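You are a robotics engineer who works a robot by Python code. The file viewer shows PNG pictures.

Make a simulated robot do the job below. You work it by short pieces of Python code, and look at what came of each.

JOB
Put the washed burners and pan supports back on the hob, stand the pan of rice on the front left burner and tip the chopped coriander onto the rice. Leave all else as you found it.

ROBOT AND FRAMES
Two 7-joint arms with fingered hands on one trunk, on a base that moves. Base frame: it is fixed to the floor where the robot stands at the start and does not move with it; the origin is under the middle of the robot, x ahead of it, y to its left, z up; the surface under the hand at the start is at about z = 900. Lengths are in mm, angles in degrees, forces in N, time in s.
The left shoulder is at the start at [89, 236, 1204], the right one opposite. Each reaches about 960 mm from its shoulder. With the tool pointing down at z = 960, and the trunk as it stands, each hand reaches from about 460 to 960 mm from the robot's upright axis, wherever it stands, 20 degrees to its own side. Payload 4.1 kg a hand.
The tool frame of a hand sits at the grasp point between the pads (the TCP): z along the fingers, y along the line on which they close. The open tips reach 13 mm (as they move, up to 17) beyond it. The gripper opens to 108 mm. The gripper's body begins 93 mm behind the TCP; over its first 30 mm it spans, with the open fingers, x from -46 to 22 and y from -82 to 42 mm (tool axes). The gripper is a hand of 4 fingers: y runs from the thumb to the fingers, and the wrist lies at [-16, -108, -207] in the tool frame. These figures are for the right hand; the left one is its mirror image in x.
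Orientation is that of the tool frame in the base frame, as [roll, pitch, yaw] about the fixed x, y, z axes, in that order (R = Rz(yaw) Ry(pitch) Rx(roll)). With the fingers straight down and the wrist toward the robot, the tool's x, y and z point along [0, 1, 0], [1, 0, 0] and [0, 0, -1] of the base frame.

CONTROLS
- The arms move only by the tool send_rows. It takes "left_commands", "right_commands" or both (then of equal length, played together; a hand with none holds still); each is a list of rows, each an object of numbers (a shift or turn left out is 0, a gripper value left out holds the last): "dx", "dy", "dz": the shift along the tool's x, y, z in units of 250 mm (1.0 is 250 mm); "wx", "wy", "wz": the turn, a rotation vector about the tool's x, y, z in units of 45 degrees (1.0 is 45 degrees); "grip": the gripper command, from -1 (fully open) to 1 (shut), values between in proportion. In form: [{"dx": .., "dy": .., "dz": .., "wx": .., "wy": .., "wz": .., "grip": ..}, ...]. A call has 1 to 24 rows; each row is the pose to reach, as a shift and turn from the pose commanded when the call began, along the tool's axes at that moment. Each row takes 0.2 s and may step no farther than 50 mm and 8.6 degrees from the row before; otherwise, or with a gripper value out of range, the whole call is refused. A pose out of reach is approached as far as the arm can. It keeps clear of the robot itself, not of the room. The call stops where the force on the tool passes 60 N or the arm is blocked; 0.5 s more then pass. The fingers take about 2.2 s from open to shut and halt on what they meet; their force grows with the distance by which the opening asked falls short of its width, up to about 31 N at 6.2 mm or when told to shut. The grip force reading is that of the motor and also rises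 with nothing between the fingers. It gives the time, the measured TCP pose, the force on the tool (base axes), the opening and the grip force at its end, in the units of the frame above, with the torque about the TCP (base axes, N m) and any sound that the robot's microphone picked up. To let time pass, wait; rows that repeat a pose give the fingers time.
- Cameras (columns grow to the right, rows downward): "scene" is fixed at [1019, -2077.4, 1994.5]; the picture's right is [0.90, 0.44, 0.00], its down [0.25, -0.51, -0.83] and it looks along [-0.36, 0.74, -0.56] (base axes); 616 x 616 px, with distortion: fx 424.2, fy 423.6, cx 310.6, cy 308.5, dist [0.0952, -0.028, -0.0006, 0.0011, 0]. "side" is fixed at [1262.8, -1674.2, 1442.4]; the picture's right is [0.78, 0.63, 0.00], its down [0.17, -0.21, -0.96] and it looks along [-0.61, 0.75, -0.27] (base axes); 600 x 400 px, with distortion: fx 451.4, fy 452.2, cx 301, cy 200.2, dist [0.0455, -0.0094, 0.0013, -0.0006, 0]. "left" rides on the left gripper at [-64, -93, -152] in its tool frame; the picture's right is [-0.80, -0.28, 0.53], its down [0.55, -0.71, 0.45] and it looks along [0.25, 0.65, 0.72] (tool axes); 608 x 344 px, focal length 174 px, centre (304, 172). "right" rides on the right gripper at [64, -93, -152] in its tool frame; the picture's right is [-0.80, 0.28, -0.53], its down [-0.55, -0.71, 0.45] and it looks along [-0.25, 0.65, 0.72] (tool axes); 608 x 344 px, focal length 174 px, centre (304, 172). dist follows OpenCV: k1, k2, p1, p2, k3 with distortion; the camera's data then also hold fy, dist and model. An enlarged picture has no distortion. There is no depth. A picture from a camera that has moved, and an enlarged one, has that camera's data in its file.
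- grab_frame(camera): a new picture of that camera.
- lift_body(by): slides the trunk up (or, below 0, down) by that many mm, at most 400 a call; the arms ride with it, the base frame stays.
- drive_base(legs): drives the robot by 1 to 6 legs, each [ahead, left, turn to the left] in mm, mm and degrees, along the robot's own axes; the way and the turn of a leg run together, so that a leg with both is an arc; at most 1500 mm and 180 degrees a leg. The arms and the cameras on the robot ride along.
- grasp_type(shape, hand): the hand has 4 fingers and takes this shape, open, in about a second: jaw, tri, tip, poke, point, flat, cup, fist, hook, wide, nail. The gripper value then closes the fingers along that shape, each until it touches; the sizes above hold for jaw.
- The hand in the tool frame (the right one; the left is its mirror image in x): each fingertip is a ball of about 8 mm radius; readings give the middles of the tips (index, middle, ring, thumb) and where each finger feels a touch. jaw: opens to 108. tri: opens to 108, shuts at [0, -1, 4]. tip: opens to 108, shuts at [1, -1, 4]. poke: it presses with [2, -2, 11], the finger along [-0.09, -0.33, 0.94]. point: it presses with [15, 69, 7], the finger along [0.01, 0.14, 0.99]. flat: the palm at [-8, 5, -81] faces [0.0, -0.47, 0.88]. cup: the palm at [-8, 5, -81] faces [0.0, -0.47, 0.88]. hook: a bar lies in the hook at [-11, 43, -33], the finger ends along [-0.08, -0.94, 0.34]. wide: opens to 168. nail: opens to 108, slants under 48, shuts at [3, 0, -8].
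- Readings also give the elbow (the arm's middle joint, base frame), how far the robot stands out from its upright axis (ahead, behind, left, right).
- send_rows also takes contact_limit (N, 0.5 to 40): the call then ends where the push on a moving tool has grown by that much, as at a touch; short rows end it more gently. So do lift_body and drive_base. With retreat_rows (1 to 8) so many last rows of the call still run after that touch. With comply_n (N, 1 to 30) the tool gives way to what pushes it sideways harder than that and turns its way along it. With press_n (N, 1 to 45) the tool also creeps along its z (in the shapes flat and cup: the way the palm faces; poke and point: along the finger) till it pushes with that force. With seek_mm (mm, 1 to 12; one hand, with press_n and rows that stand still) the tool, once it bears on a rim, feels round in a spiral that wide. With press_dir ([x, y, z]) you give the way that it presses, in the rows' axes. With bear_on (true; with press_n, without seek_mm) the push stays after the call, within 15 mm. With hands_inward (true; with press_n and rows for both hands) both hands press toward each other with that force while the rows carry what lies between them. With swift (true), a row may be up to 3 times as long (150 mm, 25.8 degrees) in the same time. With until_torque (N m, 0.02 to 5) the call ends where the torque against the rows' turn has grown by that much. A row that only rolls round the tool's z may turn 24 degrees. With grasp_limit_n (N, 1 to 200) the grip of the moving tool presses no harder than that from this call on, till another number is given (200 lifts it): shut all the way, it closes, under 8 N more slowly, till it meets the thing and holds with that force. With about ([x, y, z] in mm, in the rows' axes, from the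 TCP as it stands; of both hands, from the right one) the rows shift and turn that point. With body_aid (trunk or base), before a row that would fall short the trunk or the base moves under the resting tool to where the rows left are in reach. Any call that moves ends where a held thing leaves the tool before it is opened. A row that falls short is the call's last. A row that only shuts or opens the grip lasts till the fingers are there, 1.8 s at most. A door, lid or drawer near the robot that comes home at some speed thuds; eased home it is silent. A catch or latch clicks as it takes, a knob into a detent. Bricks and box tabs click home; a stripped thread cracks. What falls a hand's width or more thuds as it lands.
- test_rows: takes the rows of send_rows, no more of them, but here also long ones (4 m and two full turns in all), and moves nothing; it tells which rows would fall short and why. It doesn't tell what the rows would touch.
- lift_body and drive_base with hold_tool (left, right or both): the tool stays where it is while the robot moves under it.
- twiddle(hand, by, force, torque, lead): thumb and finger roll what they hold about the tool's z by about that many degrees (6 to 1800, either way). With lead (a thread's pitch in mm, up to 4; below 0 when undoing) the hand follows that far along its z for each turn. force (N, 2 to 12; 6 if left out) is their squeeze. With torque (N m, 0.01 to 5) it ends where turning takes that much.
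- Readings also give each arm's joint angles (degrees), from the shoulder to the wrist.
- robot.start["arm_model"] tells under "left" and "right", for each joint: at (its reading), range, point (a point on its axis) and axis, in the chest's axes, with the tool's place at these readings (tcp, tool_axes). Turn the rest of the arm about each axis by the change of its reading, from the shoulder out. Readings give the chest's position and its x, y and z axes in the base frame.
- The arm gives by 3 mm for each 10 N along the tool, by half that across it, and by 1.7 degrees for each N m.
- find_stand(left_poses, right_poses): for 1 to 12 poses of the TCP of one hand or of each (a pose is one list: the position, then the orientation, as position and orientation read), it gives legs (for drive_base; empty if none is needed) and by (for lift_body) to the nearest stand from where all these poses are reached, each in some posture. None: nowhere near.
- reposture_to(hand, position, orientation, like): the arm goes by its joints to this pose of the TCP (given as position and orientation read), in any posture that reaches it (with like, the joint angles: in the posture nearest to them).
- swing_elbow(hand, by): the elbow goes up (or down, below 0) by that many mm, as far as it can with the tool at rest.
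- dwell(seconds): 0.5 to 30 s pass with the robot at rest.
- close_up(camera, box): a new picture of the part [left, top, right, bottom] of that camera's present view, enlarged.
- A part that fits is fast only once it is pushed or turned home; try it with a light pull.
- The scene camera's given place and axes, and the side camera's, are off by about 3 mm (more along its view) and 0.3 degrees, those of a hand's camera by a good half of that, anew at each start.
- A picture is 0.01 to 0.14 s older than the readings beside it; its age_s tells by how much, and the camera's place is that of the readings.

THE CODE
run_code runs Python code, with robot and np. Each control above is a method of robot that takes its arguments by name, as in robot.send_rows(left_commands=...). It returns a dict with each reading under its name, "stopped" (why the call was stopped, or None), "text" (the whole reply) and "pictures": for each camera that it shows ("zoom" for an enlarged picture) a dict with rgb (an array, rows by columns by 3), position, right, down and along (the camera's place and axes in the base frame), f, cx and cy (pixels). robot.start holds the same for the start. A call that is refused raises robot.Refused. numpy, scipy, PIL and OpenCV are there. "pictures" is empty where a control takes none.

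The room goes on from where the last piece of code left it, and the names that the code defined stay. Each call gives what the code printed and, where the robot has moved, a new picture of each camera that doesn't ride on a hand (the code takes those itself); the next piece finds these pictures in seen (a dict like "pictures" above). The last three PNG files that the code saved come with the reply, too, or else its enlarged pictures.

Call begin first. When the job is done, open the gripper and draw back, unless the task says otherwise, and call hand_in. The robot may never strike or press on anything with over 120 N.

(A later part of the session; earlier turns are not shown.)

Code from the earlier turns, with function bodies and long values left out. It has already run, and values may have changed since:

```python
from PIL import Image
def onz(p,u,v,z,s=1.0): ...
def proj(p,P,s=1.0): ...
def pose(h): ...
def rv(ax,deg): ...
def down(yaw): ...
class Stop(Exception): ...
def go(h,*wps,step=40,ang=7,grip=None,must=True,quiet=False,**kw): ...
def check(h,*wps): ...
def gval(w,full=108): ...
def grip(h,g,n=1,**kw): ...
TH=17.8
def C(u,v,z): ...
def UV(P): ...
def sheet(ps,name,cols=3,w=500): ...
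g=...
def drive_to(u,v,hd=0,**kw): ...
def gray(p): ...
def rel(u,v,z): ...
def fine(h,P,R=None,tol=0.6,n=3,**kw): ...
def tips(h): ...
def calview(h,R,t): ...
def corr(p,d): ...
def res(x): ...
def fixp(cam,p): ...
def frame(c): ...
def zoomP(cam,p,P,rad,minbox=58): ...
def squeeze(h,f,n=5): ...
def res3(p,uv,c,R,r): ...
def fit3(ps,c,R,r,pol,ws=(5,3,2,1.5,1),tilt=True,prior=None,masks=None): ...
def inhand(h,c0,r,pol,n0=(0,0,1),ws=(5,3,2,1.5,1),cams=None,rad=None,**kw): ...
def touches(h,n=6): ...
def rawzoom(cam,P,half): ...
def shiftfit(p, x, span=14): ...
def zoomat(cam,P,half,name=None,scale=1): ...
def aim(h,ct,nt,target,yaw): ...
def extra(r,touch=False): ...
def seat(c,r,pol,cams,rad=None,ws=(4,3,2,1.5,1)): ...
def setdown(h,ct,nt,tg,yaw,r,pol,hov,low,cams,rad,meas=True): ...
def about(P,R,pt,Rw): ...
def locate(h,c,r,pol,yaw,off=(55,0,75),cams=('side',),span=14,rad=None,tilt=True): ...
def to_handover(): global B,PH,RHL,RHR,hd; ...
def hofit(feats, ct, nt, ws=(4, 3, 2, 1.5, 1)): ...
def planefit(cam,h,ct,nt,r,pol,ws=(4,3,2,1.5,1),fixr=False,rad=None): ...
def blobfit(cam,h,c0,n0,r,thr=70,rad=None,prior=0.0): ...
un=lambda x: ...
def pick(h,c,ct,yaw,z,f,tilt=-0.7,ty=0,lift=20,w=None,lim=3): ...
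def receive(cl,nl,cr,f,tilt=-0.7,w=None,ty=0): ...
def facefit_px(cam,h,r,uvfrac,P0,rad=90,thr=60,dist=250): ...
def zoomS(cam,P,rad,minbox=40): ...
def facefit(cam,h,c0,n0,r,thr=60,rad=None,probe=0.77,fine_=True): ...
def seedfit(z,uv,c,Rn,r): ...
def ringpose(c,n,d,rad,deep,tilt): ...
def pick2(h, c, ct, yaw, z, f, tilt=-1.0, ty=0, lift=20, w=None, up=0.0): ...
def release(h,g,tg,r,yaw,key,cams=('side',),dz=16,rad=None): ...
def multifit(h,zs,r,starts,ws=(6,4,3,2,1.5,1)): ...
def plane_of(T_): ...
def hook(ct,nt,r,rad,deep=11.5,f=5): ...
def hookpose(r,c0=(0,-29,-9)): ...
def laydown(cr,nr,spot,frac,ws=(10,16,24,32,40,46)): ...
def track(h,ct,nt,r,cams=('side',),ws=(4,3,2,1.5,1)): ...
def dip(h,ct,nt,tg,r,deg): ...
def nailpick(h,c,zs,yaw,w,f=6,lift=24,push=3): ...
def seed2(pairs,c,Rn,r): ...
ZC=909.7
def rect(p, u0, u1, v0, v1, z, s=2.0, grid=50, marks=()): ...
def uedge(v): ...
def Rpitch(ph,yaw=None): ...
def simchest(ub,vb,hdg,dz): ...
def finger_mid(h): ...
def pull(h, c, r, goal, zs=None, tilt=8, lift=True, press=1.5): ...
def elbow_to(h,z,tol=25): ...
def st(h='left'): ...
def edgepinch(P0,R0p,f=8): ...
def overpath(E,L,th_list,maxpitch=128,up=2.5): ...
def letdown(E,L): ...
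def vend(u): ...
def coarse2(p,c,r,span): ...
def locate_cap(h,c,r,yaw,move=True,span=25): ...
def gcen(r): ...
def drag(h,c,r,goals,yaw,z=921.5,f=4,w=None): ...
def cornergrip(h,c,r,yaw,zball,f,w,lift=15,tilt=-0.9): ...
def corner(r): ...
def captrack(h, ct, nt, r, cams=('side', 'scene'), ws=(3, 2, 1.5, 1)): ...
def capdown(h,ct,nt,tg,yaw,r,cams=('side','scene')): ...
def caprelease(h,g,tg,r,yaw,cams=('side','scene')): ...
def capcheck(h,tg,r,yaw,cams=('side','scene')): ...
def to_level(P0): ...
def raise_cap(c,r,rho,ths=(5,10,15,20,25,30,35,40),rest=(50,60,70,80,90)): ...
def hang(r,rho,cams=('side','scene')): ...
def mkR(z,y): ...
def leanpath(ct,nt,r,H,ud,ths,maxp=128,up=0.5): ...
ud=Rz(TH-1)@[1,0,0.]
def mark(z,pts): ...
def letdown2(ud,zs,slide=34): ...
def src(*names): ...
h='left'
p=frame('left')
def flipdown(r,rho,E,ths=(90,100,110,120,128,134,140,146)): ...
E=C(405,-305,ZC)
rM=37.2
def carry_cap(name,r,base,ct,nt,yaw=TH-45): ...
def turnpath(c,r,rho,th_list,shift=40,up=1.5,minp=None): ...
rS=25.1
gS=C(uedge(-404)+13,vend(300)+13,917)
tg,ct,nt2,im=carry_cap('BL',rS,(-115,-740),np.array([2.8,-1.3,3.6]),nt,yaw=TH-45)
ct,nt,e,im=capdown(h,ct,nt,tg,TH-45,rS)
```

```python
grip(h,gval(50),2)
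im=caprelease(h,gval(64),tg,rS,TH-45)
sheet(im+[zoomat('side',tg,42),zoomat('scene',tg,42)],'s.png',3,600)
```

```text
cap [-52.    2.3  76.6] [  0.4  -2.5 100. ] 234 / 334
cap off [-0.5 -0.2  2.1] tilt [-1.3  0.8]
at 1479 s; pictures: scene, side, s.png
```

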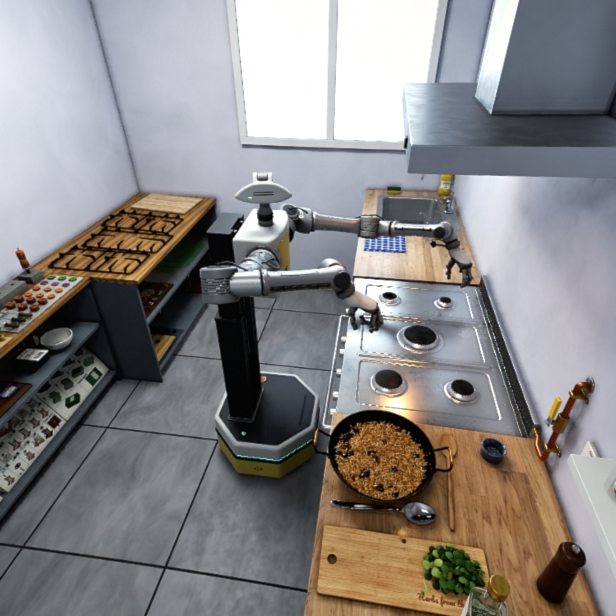

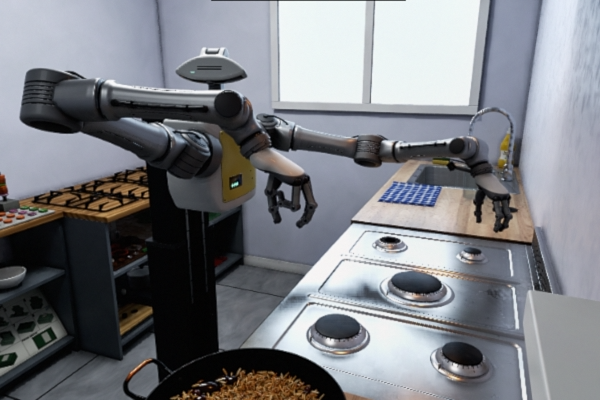

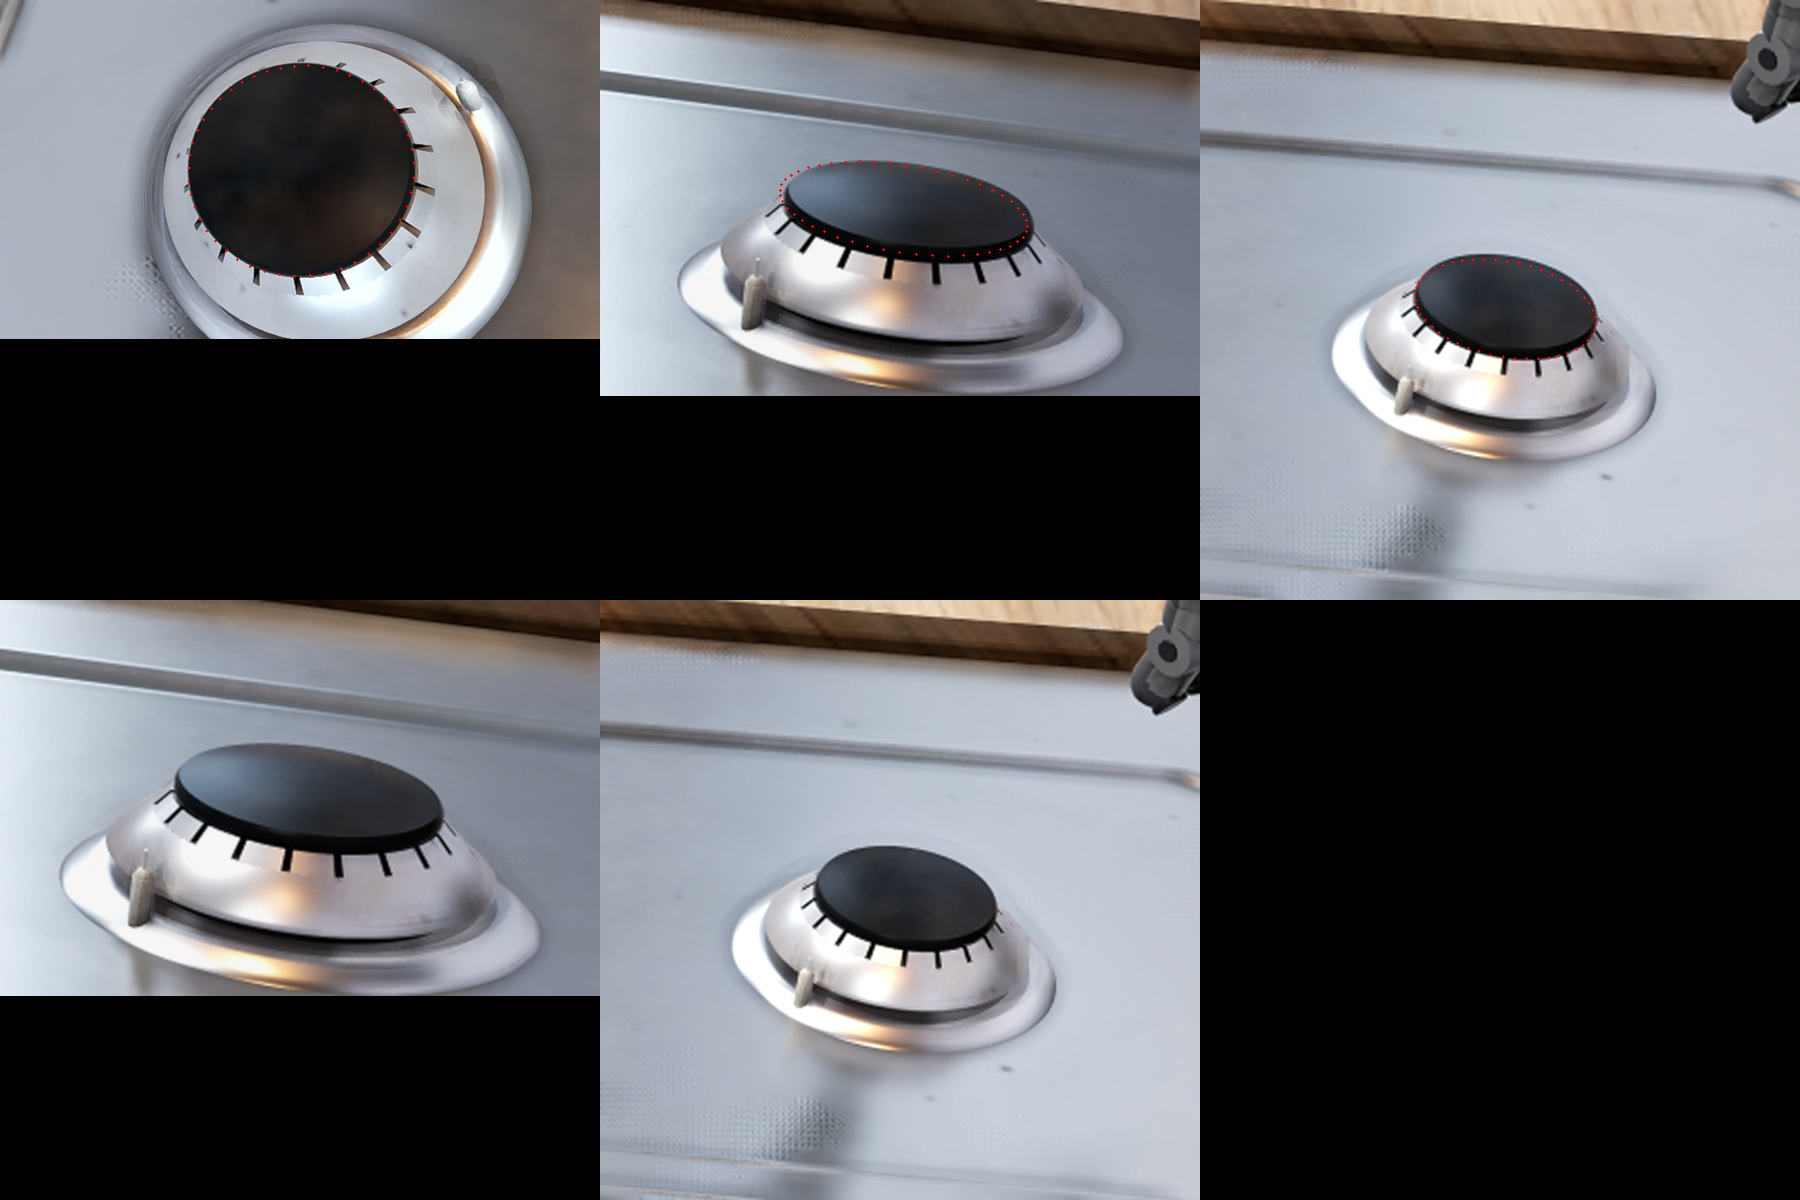

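```python
go(h,(rel(650,200,1040),down(TH)));grip(h,-1,2)
drive_to(-100,-300,-12)
go(h,(C(745,-45,1015),down(TH+15)));st()
c,im=locate_cap(h,C(836,-70,ZC+5),rM,TH,move=False,span=12)
goal=C(560,-255,ZC)
d=(goal-c)[:2];L=np.linalg.norm(d);d=np.r_[d/L,0];yaw=np.degrees(np.arctan2(-d[1],-d[0]));print(yaw-TH)
R=down(yaw)@rv([1,0,0],3);m=finger_mid(h);F=np.r_[c[:2],ZC+13.5]-d*27;P=F-R@m
check(h,(P+[0,0,45],R),(P,R),(P+d*L,R))
sheet([im],'s.png',1,608)
```

```text
base [-105.6 -301.1] -11.8
[ 53  54 -39  85  41 -82  58] elbow [ 349.  106. 1134.] tcp [ 747.  -44. 1014.] trunk 1221.7
cap [833.7 -72.  914.7] 74.9 0.14
33.76580140428442
every row is in reach
left fingertips at the last pose, as now bent (base frame): [[634.0, -58.0, 923.0], [621.0, -46.0, 923.0], [565.0, -87.0, 990.0], [546.0, -144.0, 931.0]]
at 1493 s; pictures: scene, side, s.png
```

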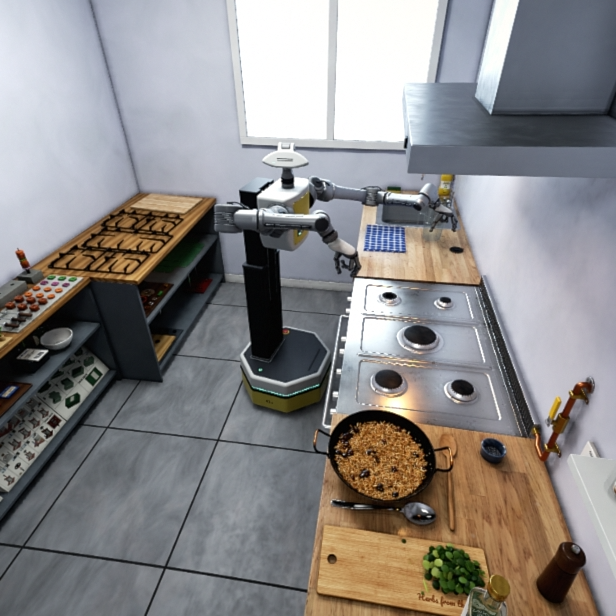

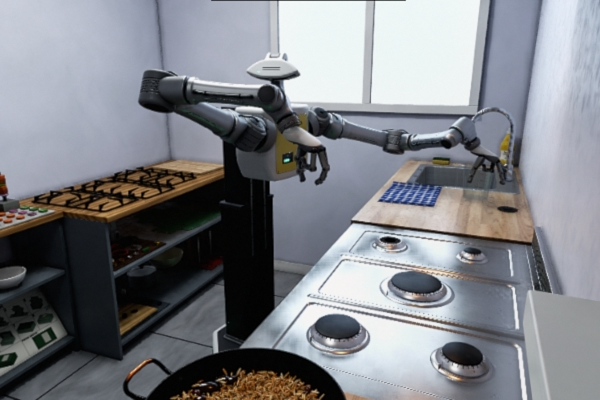

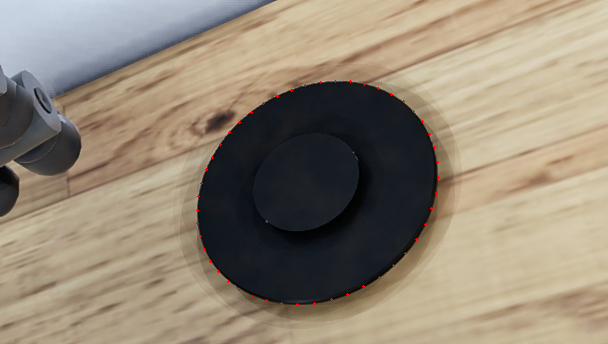

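```python
pull(h,c,16.3,goal,zs=ZC+5,tilt=3,press=1.0)
go(h,(C(560,-230,1020),down(TH-5)))
drive_to(-255,-520);st()
grip(h,gval(35),2)
c,im=locate_cap(h,goal+C(8,4,5),rM,TH,span=25)
goal=C(uedge(-320)+22,-320,ZC)
pull(h,c,rM-2.5,goal)
go(h,(pose(h)[0]+[0,0,30],None))
drive_to(-335,-540)
c,im2=locate_cap(h,np.r_[goal[:2],ZC+5],rM,TH-10,span=15);st()
ins=UV(c)[0]-uedge(UV(c)[1]);print('inside',ins)
sheet([im,im2],'s.png',2,600)
```

```text
stand 2.0
fingers [ 575.4 -243.5  921.8] F [0.4, -0.1, 0.6]
base [-252.1 -519.1] 0.0
[ 68  65 -70 126  47 -80  87] elbow [ 100.   -7. 1224.] tcp [ 382. -312. 1019.] trunk 1221.2
cap [ 561.1 -225.9  914.7] 73.3 0.21
stand 0.9
fingers [ 348.5 -303.8  919.1] F [0.2, -0.2, 1.7]
base [-335.6 -544.2] -0.1
cap [ 327.4 -307.7  914.7] 75.2 0.31
[ 58  72 -63 119  52 -61  59] elbow [ -30.   10. 1205.] tcp [ 322. -265.  993.] trunk 1219.7
inside 37.28602040923079
at 1537 s; pictures: scene, side, s.png
```

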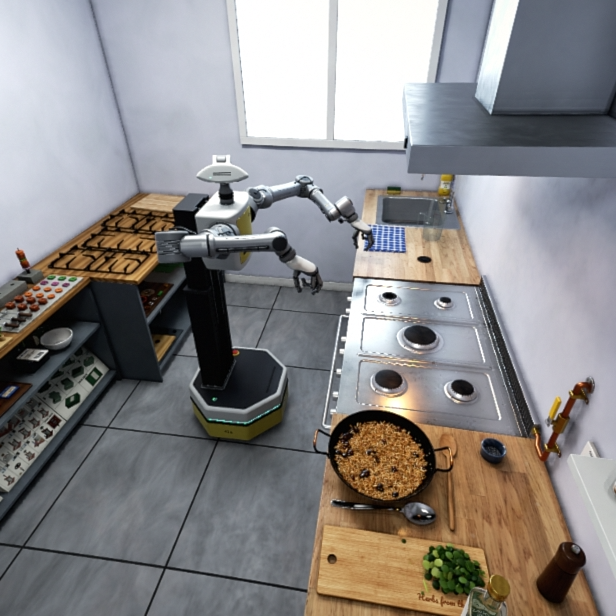

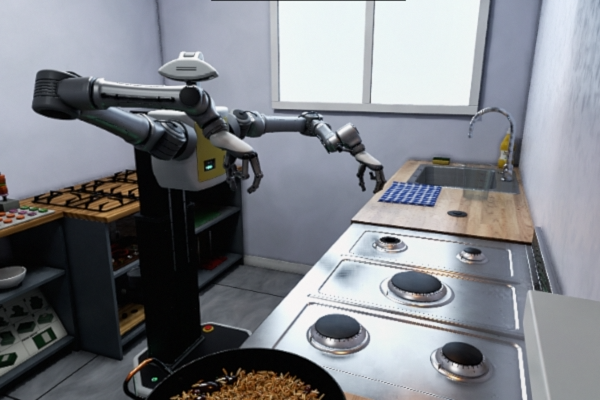

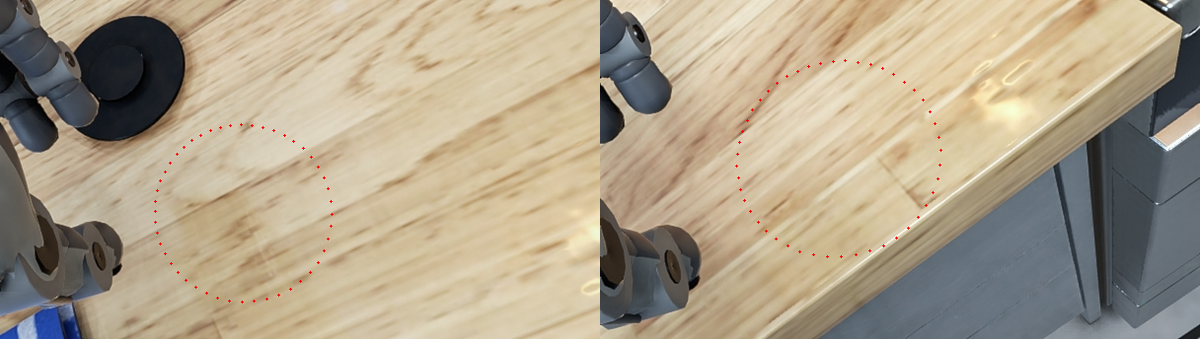

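```python
_lc=locate_cap
def locate_cap(h,c,r,yaw,move=True,span=25):
    x,im=_lc(h,c,r,yaw,move,span);z=zoomS(h,x,r+10);g=gray(z)
    a=np.linspace(0,6.28,16);uv=proj(z,x+0.7*r*np.stack([np.cos(a),np.sin(a),0*a],1)).round().astype(int)
    val=np.median(np.asarray(z['rgb'])[uv[:,1],uv[:,0]].mean(1))
    if val>95: sheet([im],'s.png',1,608);raise Stop('no cap there %d'%val)
    return x,im
p=frame('scene');g=onz(p,np.array([424,259.]),ZC+5);print(UV(g))
drive_to(-160,-470)
c,im=locate_cap(h,np.array(g).ravel(),rM,TH+10,span=25)
goal=C(450,-275,ZC)
pull(h,c,rM-2.5,goal)
go(h,(pose(h)[0]+[0,0,30],None))
drive_to(-335,-540)
c,im2=locate_cap(h,np.r_[goal[:2],ZC+5],rM,TH,span=15);st()
sheet([im,im2],'s.png',2,600)
```

```text
Traceback (most recent call last):
  File "code146", line 8, in <module>
    p=frame('scene');g=onz(p,np.array([424,259.]),ZC+5);print(UV(g))
                       ~~~^^^^^^^^^^^^^^^^^^^^^^^^^^^^^
TypeError: onz() missing 1 required positional argument: 'z'
at 1537 s; pictures: none, as the robot has not moved
```

```python
g=onz(p,424,259.,ZC+5);print(UV(g))
drive_to(-160,-470)
c,im=locate_cap(h,np.array(g).ravel(),rM,TH+10,span=25)
goal=C(450,-275,ZC)
pull(h,c,rM-2.5,goal)
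go(h,(pose(h)[0]+[0,0,30],None))
drive_to(-335,-540)
c,im2=locate_cap(h,np.r_[goal[:2],ZC+5],rM,TH,span=15);st()
sheet([im,im2],'s.png',2,600)
```

```text
[ 652.2 -195.   914.7]
base [-157.3 -466.4] -0.1
cap [ 654.8 -205.4  914.7] 74.8 0.06
stand 1.6
fingers [ 489.2 -262.1  918.5] F [-0.1, -0.3, 1.5]
base [-336.9 -541.7] 0.0
cap [ 449.8 -276.   914.7] 74.4 0.05
[ 63  58 -59  89  55 -63  48] elbow [  29.  -50. 1179.] tcp [ 450. -217.  993.] trunk 1220.0
at 1560 s; pictures: scene, side, s.png
```

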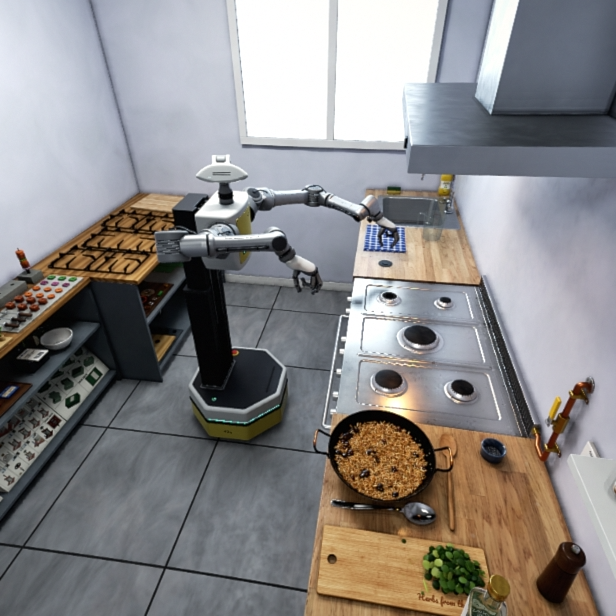

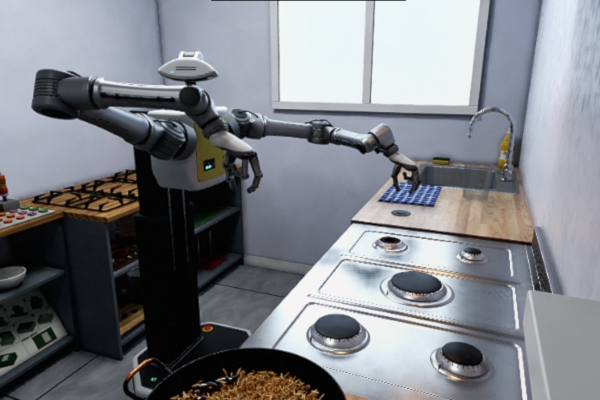

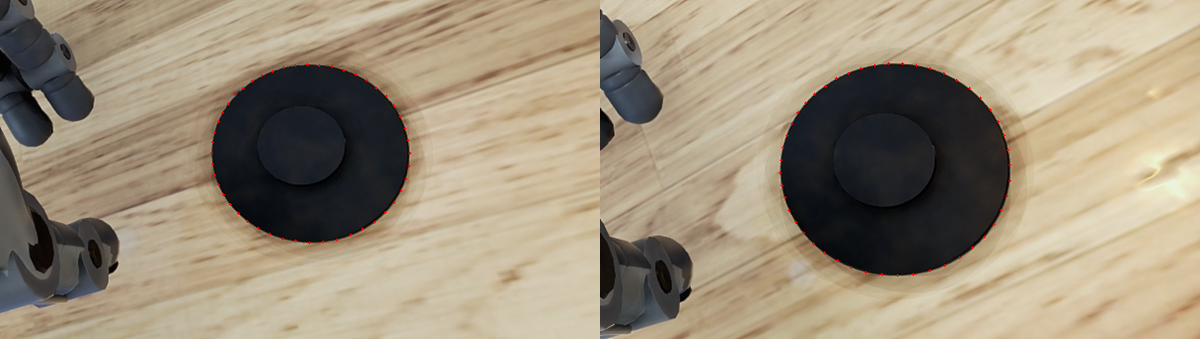

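```python
goal=C(uedge(-318)+24,-318,ZC)
pull(h,c,rM-2.5,goal)
c,im=locate_cap(h,np.r_[goal[:2],ZC+5],rM,TH-10,span=12)
ins=UV(c)[0]-uedge(UV(c)[1]);print('inside',ins)
goal=np.r_[c[:2],ZC]-ud*(ins-12)
pull(h,c,rM-1.5,goal)
c,im2=locate_cap(h,np.r_[goal[:2],ZC+5],rM,TH-10,span=8)
ins=UV(c)[0]-uedge(UV(c)[1]);print('inside',ins)
MINP=12;rho=27
P0,R0p=turnpath(c,rM,rho,[1])[0];print(UV(P0))
to_level(P0)
sheet([im,im2,zoomat('side',P0,100)],'s.png',3,600)
```

```text
stand 0.8
fingers [ 351.9 -306.6  920.6] F [0.6, 0.2, 1.3]
cap [ 313.8 -319.9  914.7] 74.6 0.04
inside 23.904346429661757
stand 1.5
fingers [ 343.7 -322.2  919.4] F [2.5, 0.3, 3.5]
cap [ 304.4 -320.7  914.7] 74.4 0.05
inside 14.456734192790861
[ 274.  -320.5  915.5]
[  5  45 -49 103 -96 -60 128] elbow [-213.  -48.  940.] tcp [ 219. -321.  916.] trunk 1224.4
at 1588 s; pictures: scene, side, s.png
```

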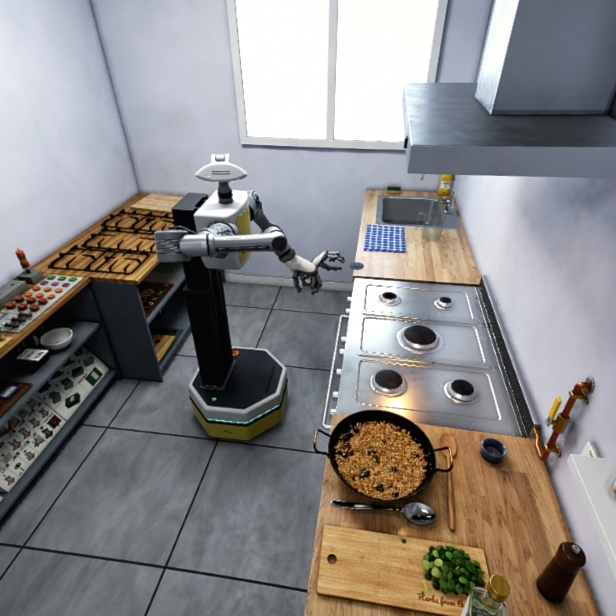

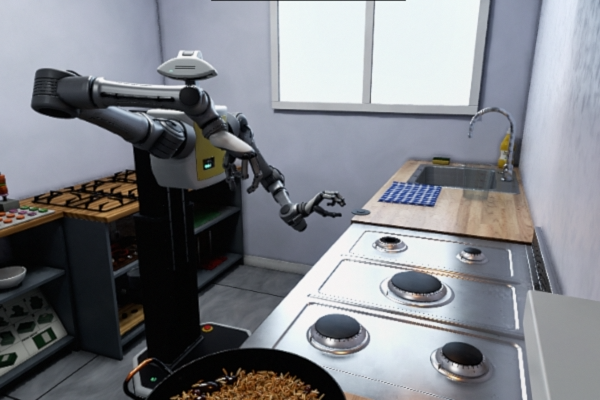

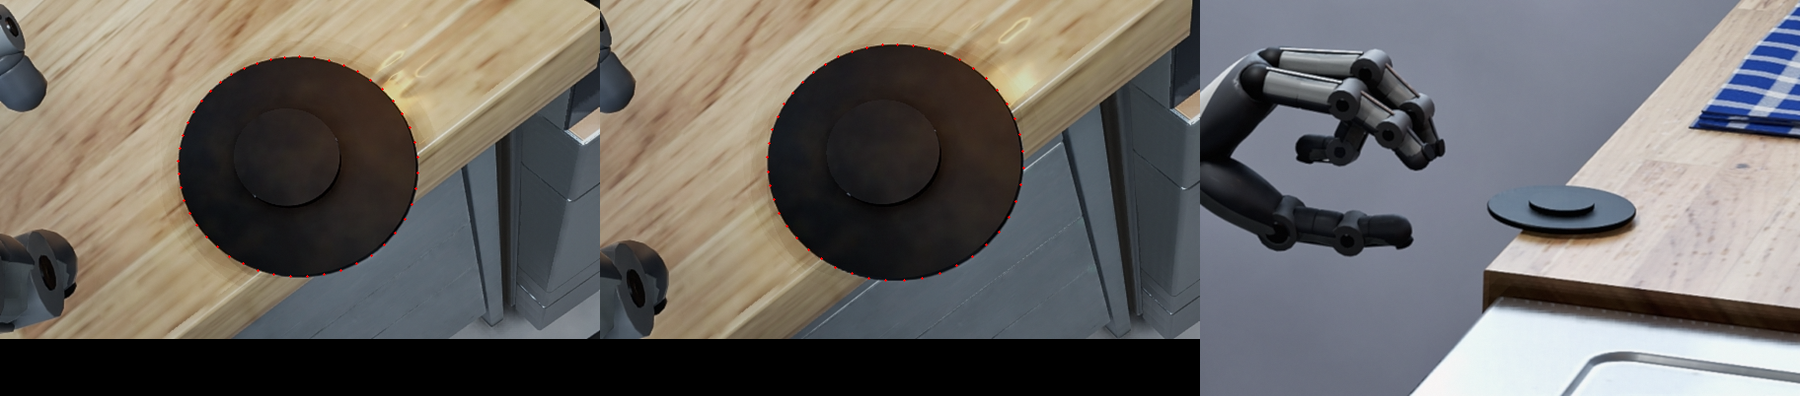

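```python
rho=27.5
P0,R0p=turnpath(c,rM,rho,[1])[0]
ims=edgepinch(P0,R0p,8);T_=touches('left',2)
if all(T_[k] is not None for k in (0,1,3)): ims=ims[2:3]+raise_cap(c,rM,rho)
sheet(ims,'s.png',3,600)
```

```text
[array([ 282.3, -331.7,  936.5]), array([ 282.4, -312.7,  936.8]), array([ 213.6, -292.7,  919.7]), array([ 271.7, -320.2,  892.6])]
squeeze 1 w 6.3 gf 7.9 F [-0.9, 1.6, -0.6] tips [[-9.4, 10.5, 3.7], [9.4, 10.6, 3.3], [27.1, -4.4, -70.8], [-1.2, -9.6, 1.9]] touch ['left_touch: [[-9.2, 3.8, 5.3], [9.3, 3.7, 3.4], -, [-0.4, -2.1, 1.6]]']
touch [array([-9.1,  4.3,  4.8]), array([9.1, 2.9, 4.2]), None, array([-0.6, -2.5,  0.6])]
touch [array([-9.3,  4.1,  2.9]), array([8.7, 2.9, 3.2]), None, array([-0.5, -2.2,  3.1])]
touch [array([-8.9,  4.3,  4.3]), array([9.6, 2.9, 3.2]), None, array([-1. , -1.8,  3. ])]
left P [ 460.1 -189.3  991.8] O [-179.7   -0.1  107. ] F [ 0.2 -0.6 -1.2] T [0.02, 0.0, 0.02] w 5.2 gf 8.3 q [ 54  50 -49 106  43 -80  59]
at 1608 s; pictures: scene, side, s.png
```

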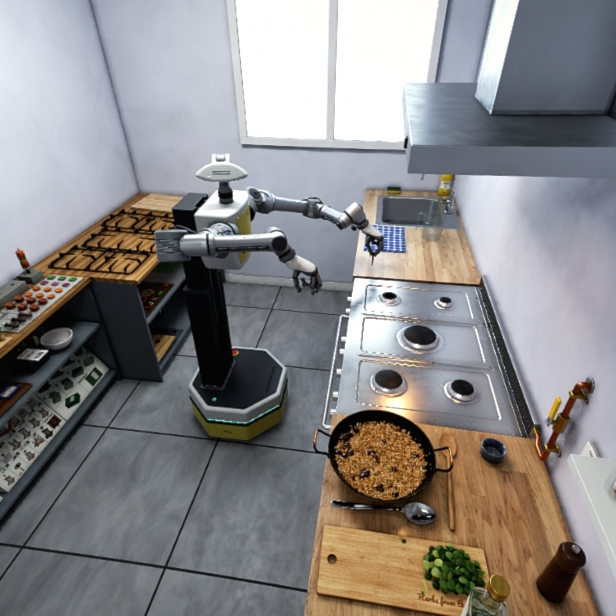

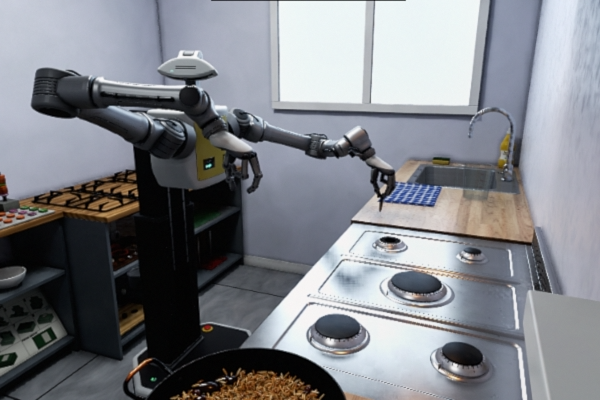

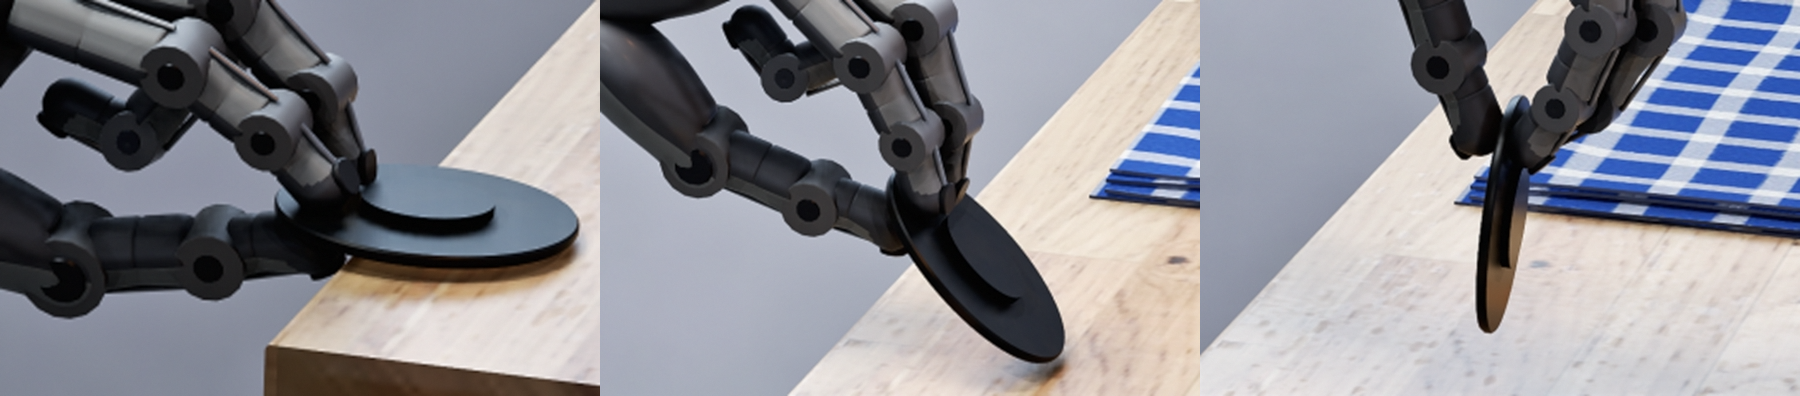

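```python
ims=flipdown(rM,rho,E)
ims+=letdown(E,rM+rho)
go(h,(pose(h)[0]+[0,0,25],down(TH-30)),step=20,ang=6)
cc,im=locate_cap(h,E+ud*(rM-4)+[0,0,9],rM,TH-45,span=20);st()
z0=drag(h,cc,rM,[corner(rM)],TH-45,w=gval(88));print(z0)
a=zoomat('side',corner(rM),60)
T_=cornergrip(h,corner(rM),rM,TH-45,915,6,gval(82))
ct,nt,im2=captrack(h,np.array([1.8,-1.2,3.]),np.array([0,0,1.]),rM)
sheet([ims[2],im,a]+im2,'s.png',3,600)
```

```text
touch [array([-9.6,  4. ,  1.9]), array([9.1, 5.2, 1.7]), None, array([-1.3, -2.4,  4.5])]
[ 62  44 -50  84  74 -99  45] elbow [ 204. -118. 1139.] tcp [ 462. -306.  950.] trunk 1224.1
cap [ 437.8 -304.8  918.7] 73.4 0.08
[ 48  60 -38 103  77 -66   0] elbow [ 114.  -16. 1137.] tcp [ 480. -266.  997.] trunk 1225.4
squeeze 1 w 70.6 gf 4.1 F [0.0, 0.4, 0.9] tips [[-10.3, 41.0, 4.8], [9.8, 42.5, 4.7], [27.6, -6.5, -66.4], [5.0, -44.3, 3.4]] touch ['left_touch: [[-8.4, 35.3, 5.1], [9.2, 36.7, 6.8], -, [5.1, -37.5, 3.9]]']
[-1.0, 1.7, 3.5] 69.5
922.5
ball z [912.6 913.8 977.5 913.1]
squeeze 1 w 67.5 gf 5.5 F [0.2, -0.7, 1.0] tips [[-8.9, 40.6, 4.3], [9.0, 43.3, 4.0], [27.5, -6.5, -66.8], [5.1, -42.6, 2.9]] touch ['left_touch: [[-7.2, 35.3, 3.9], [9.7, 37.3, 3.9], -, [5.0, -36.3, 3.3]]']
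ball z [913.  913.3 983.4 913.2]
left P [ 417.2 -287.   932.8] O [179.2  -0.1  62.8] F [-0.7 -0.4 -1.3] T [0.02, 0.01, 0.0] w 67.4 gf 6.1 q [ 34  55 -45 137  46 -70  32]
touch [array([-7.5, 35.3,  3.8]), array([ 9. , 37.2,  4.5]), None, array([  5. , -36.5,   2.5])]
cap [ 5.4 -0.8  2.6] [ -1.9  -0.6 100. ] 126 / 235
at 1652 s; pictures: scene, side, s.png
```

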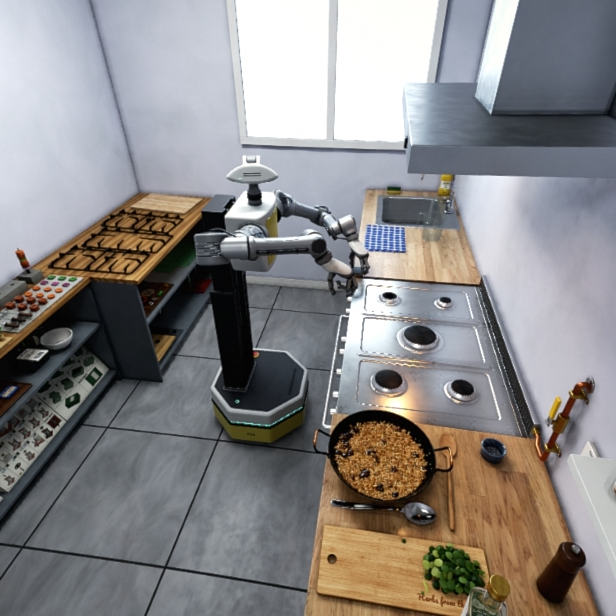

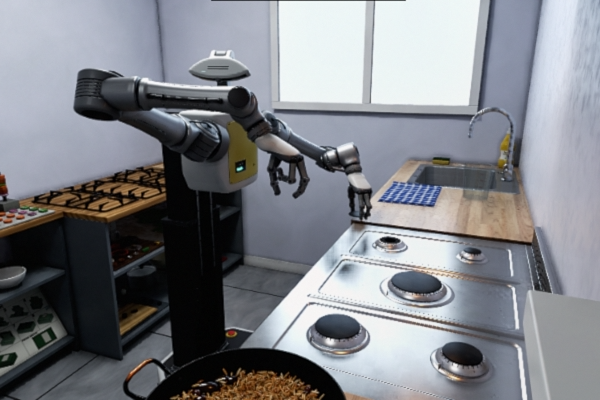

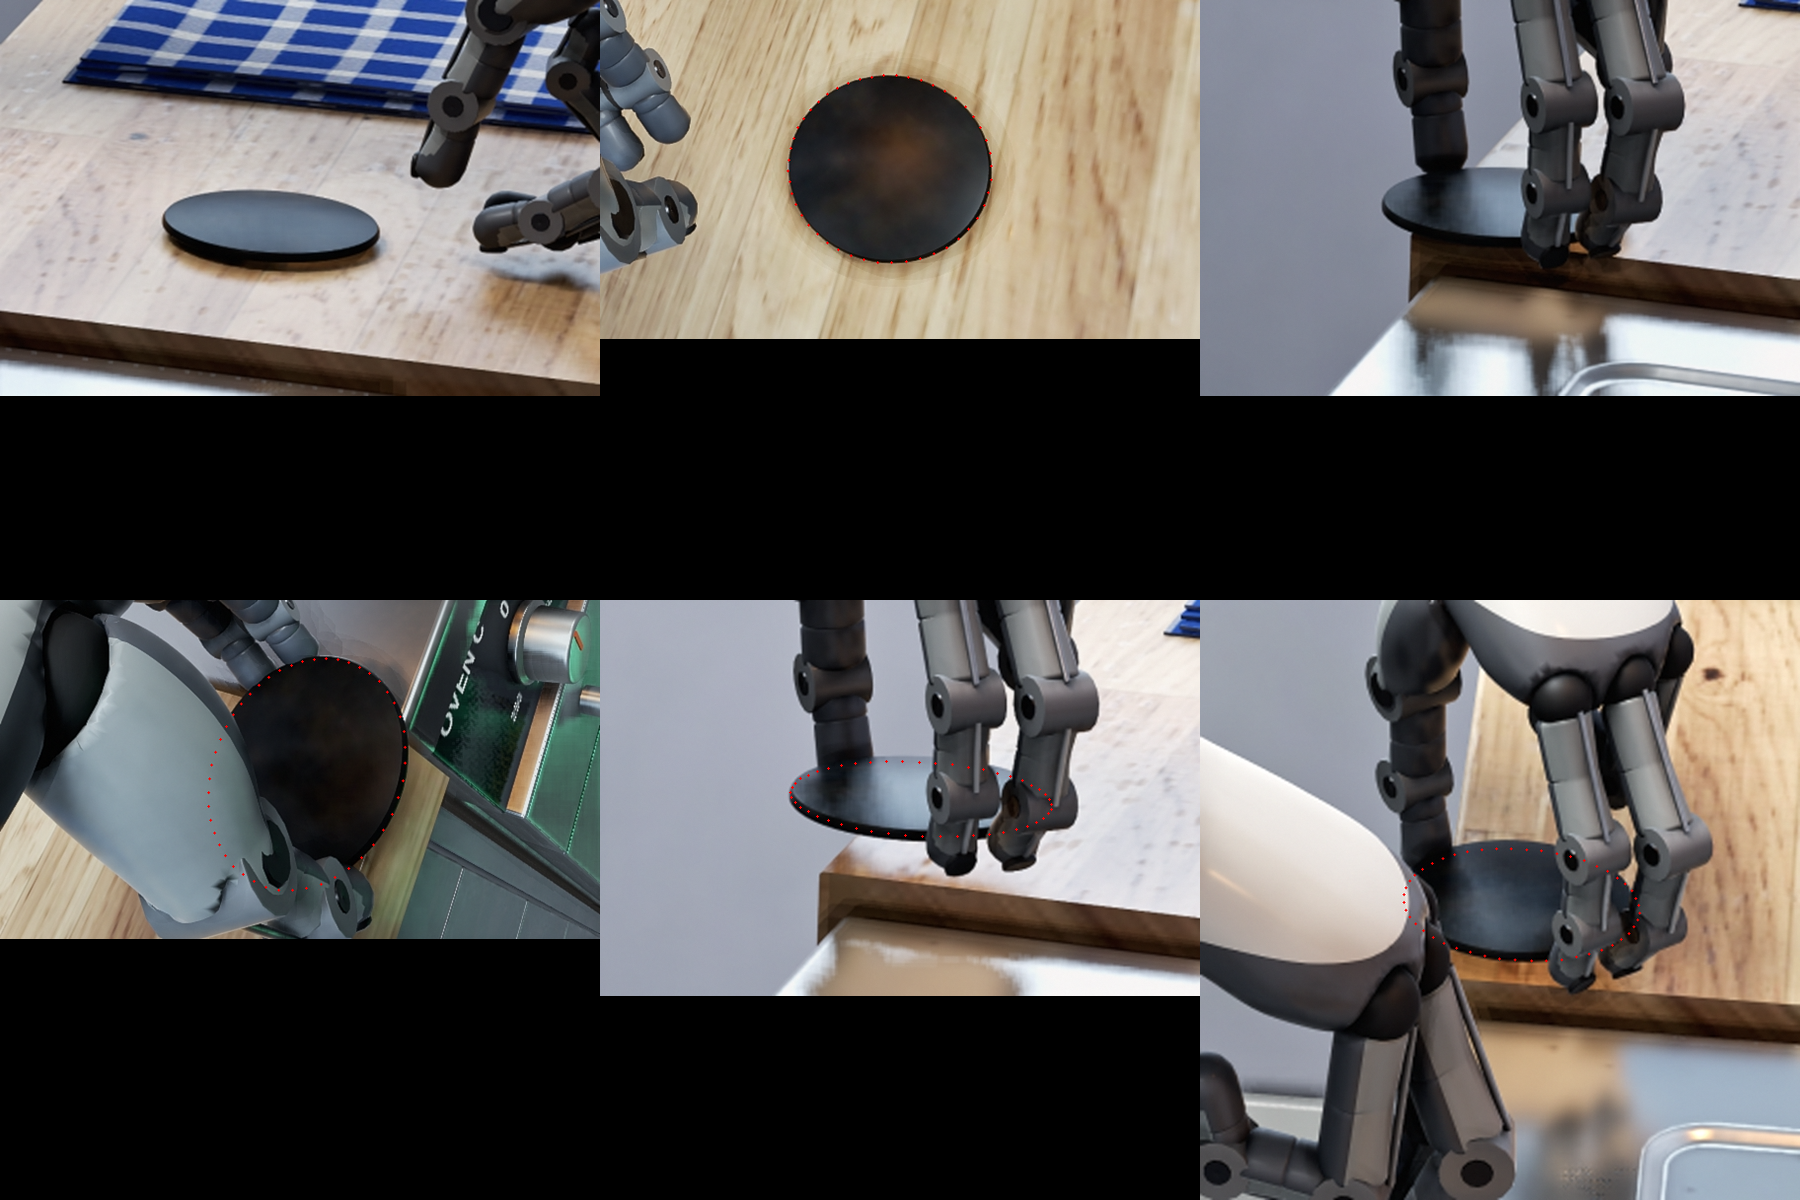

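```python
tg,ct,nt2,im=carry_cap('FL',rM,(-205,-700),np.array([4.8,-0.3,2.6]),np.array([0,0,1.]))
ct=(ct+np.array([4.8,-0.3,2.6]))/2;nt=np.array([0,-0.015,1.]);nt/=np.linalg.norm(nt)
ct,nt,e,im2=capdown(h,ct,nt,tg,TH-45,rM)
sheet(im+[zoomat('side',tg,55),zoomat('scene',tg,55),zoomS(h,tg,55)],'s.png',3,600)
```

```text
base [-206.5 -696.5] -0.1
touch [array([-6.7, 35.1,  3.5]), array([ 9.2, 37.2,  3.9]), None, array([  4.6, -37.1,   2.5])]
touch [array([-8.2, 35.1,  4.4]), array([ 8.7, 36.8,  4.1]), None, array([  4.8, -36.8,   3.1])]
[ 52  43 -48 107  57 -68  19] elbow [ 171. -262. 1084.] tcp [ 468. -595.  950.] trunk 1223.5
cap [4.1 0.  1.9] [ -1.6  -2.1 100. ] 129 / 187
cap [ 4.3 -0.9  3.1] [ -3.   -0.9 100. ] 118 / 198
cap mid over crown top [-0.6 -0.4  2.4] [0.3, 0.2, 1.0]
at 1665 s; pictures: scene, side, s.png
```

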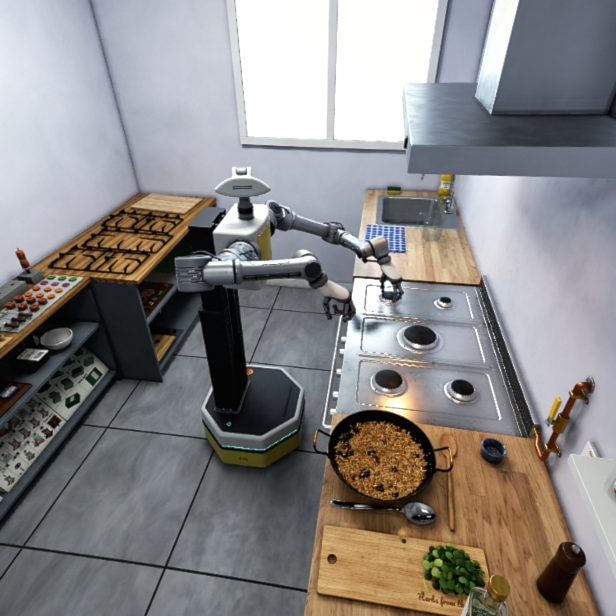

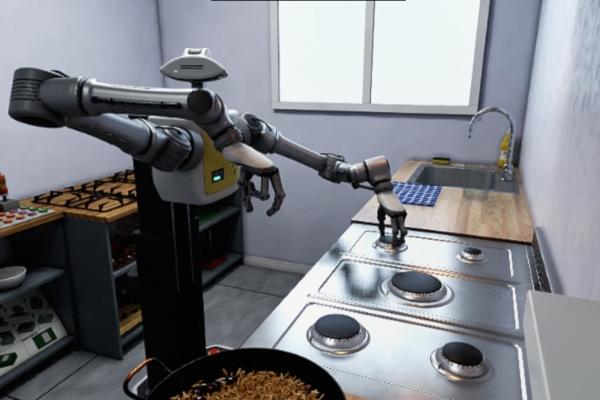

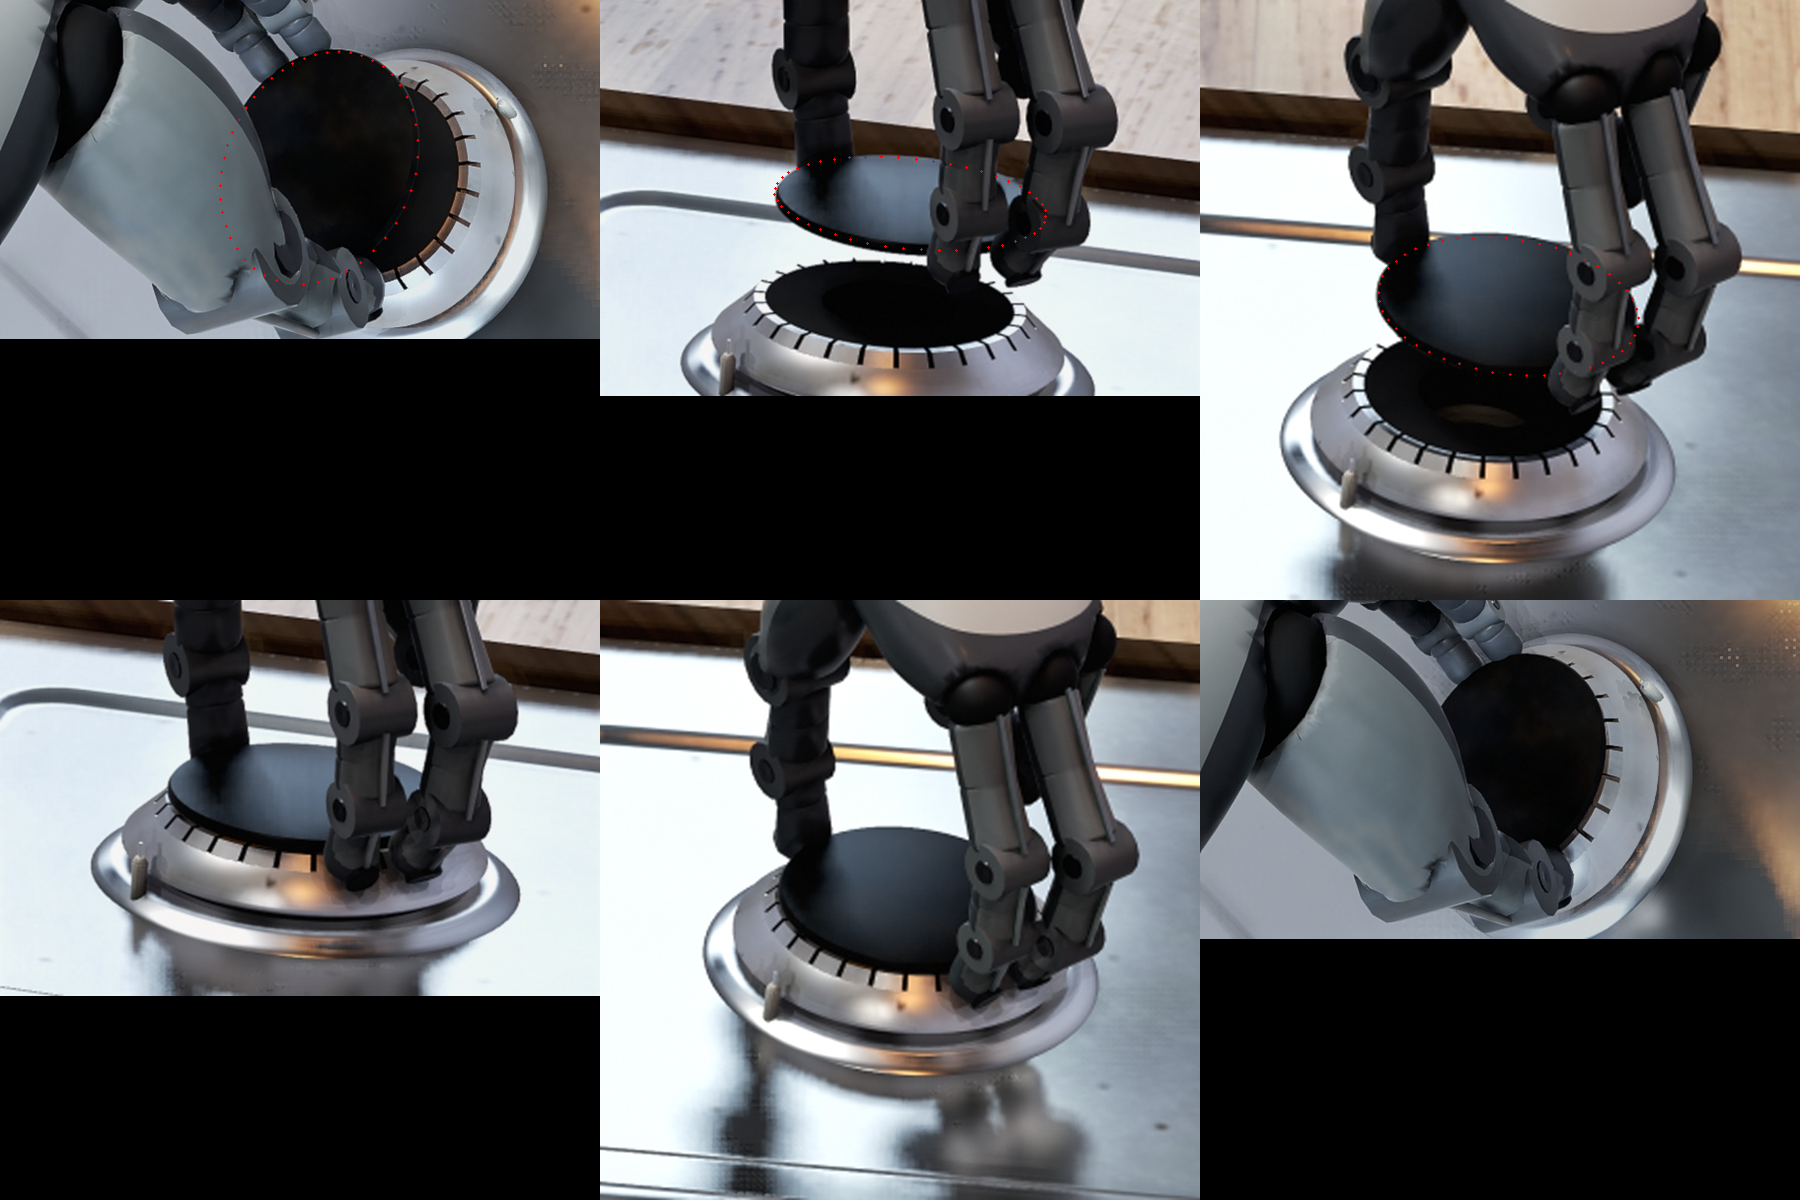

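```python
im=caprelease(h,gval(86),tg,rM,TH-45)
sheet(im+[zoomat('side',tg,55),zoomat('scene',tg,55)],'s.png',3,600)
go(h,(rel(560,330,1150),down(TH)));st()
ps=zoomat('scene',C(580,-875,900),520);pd_=frame('side')
Image.fromarray(rect(ps,250,900,-1380,-380,899,s=1.5)).save('t.png')
```

```text
cap [-56.3  -1.4  78.8] [ -0.9   0.2 100. ] 203 / 362
cap off [-0.3  0.4  1. ] tilt [ 0.1 -0.7]
[ 46  79 -22 134  70 -90  60] elbow [  38. -109. 1220.] tcp [ 354. -364. 1152.] trunk 1223.4
at 1671 s; pictures: scene, side, s.png, t.png
```

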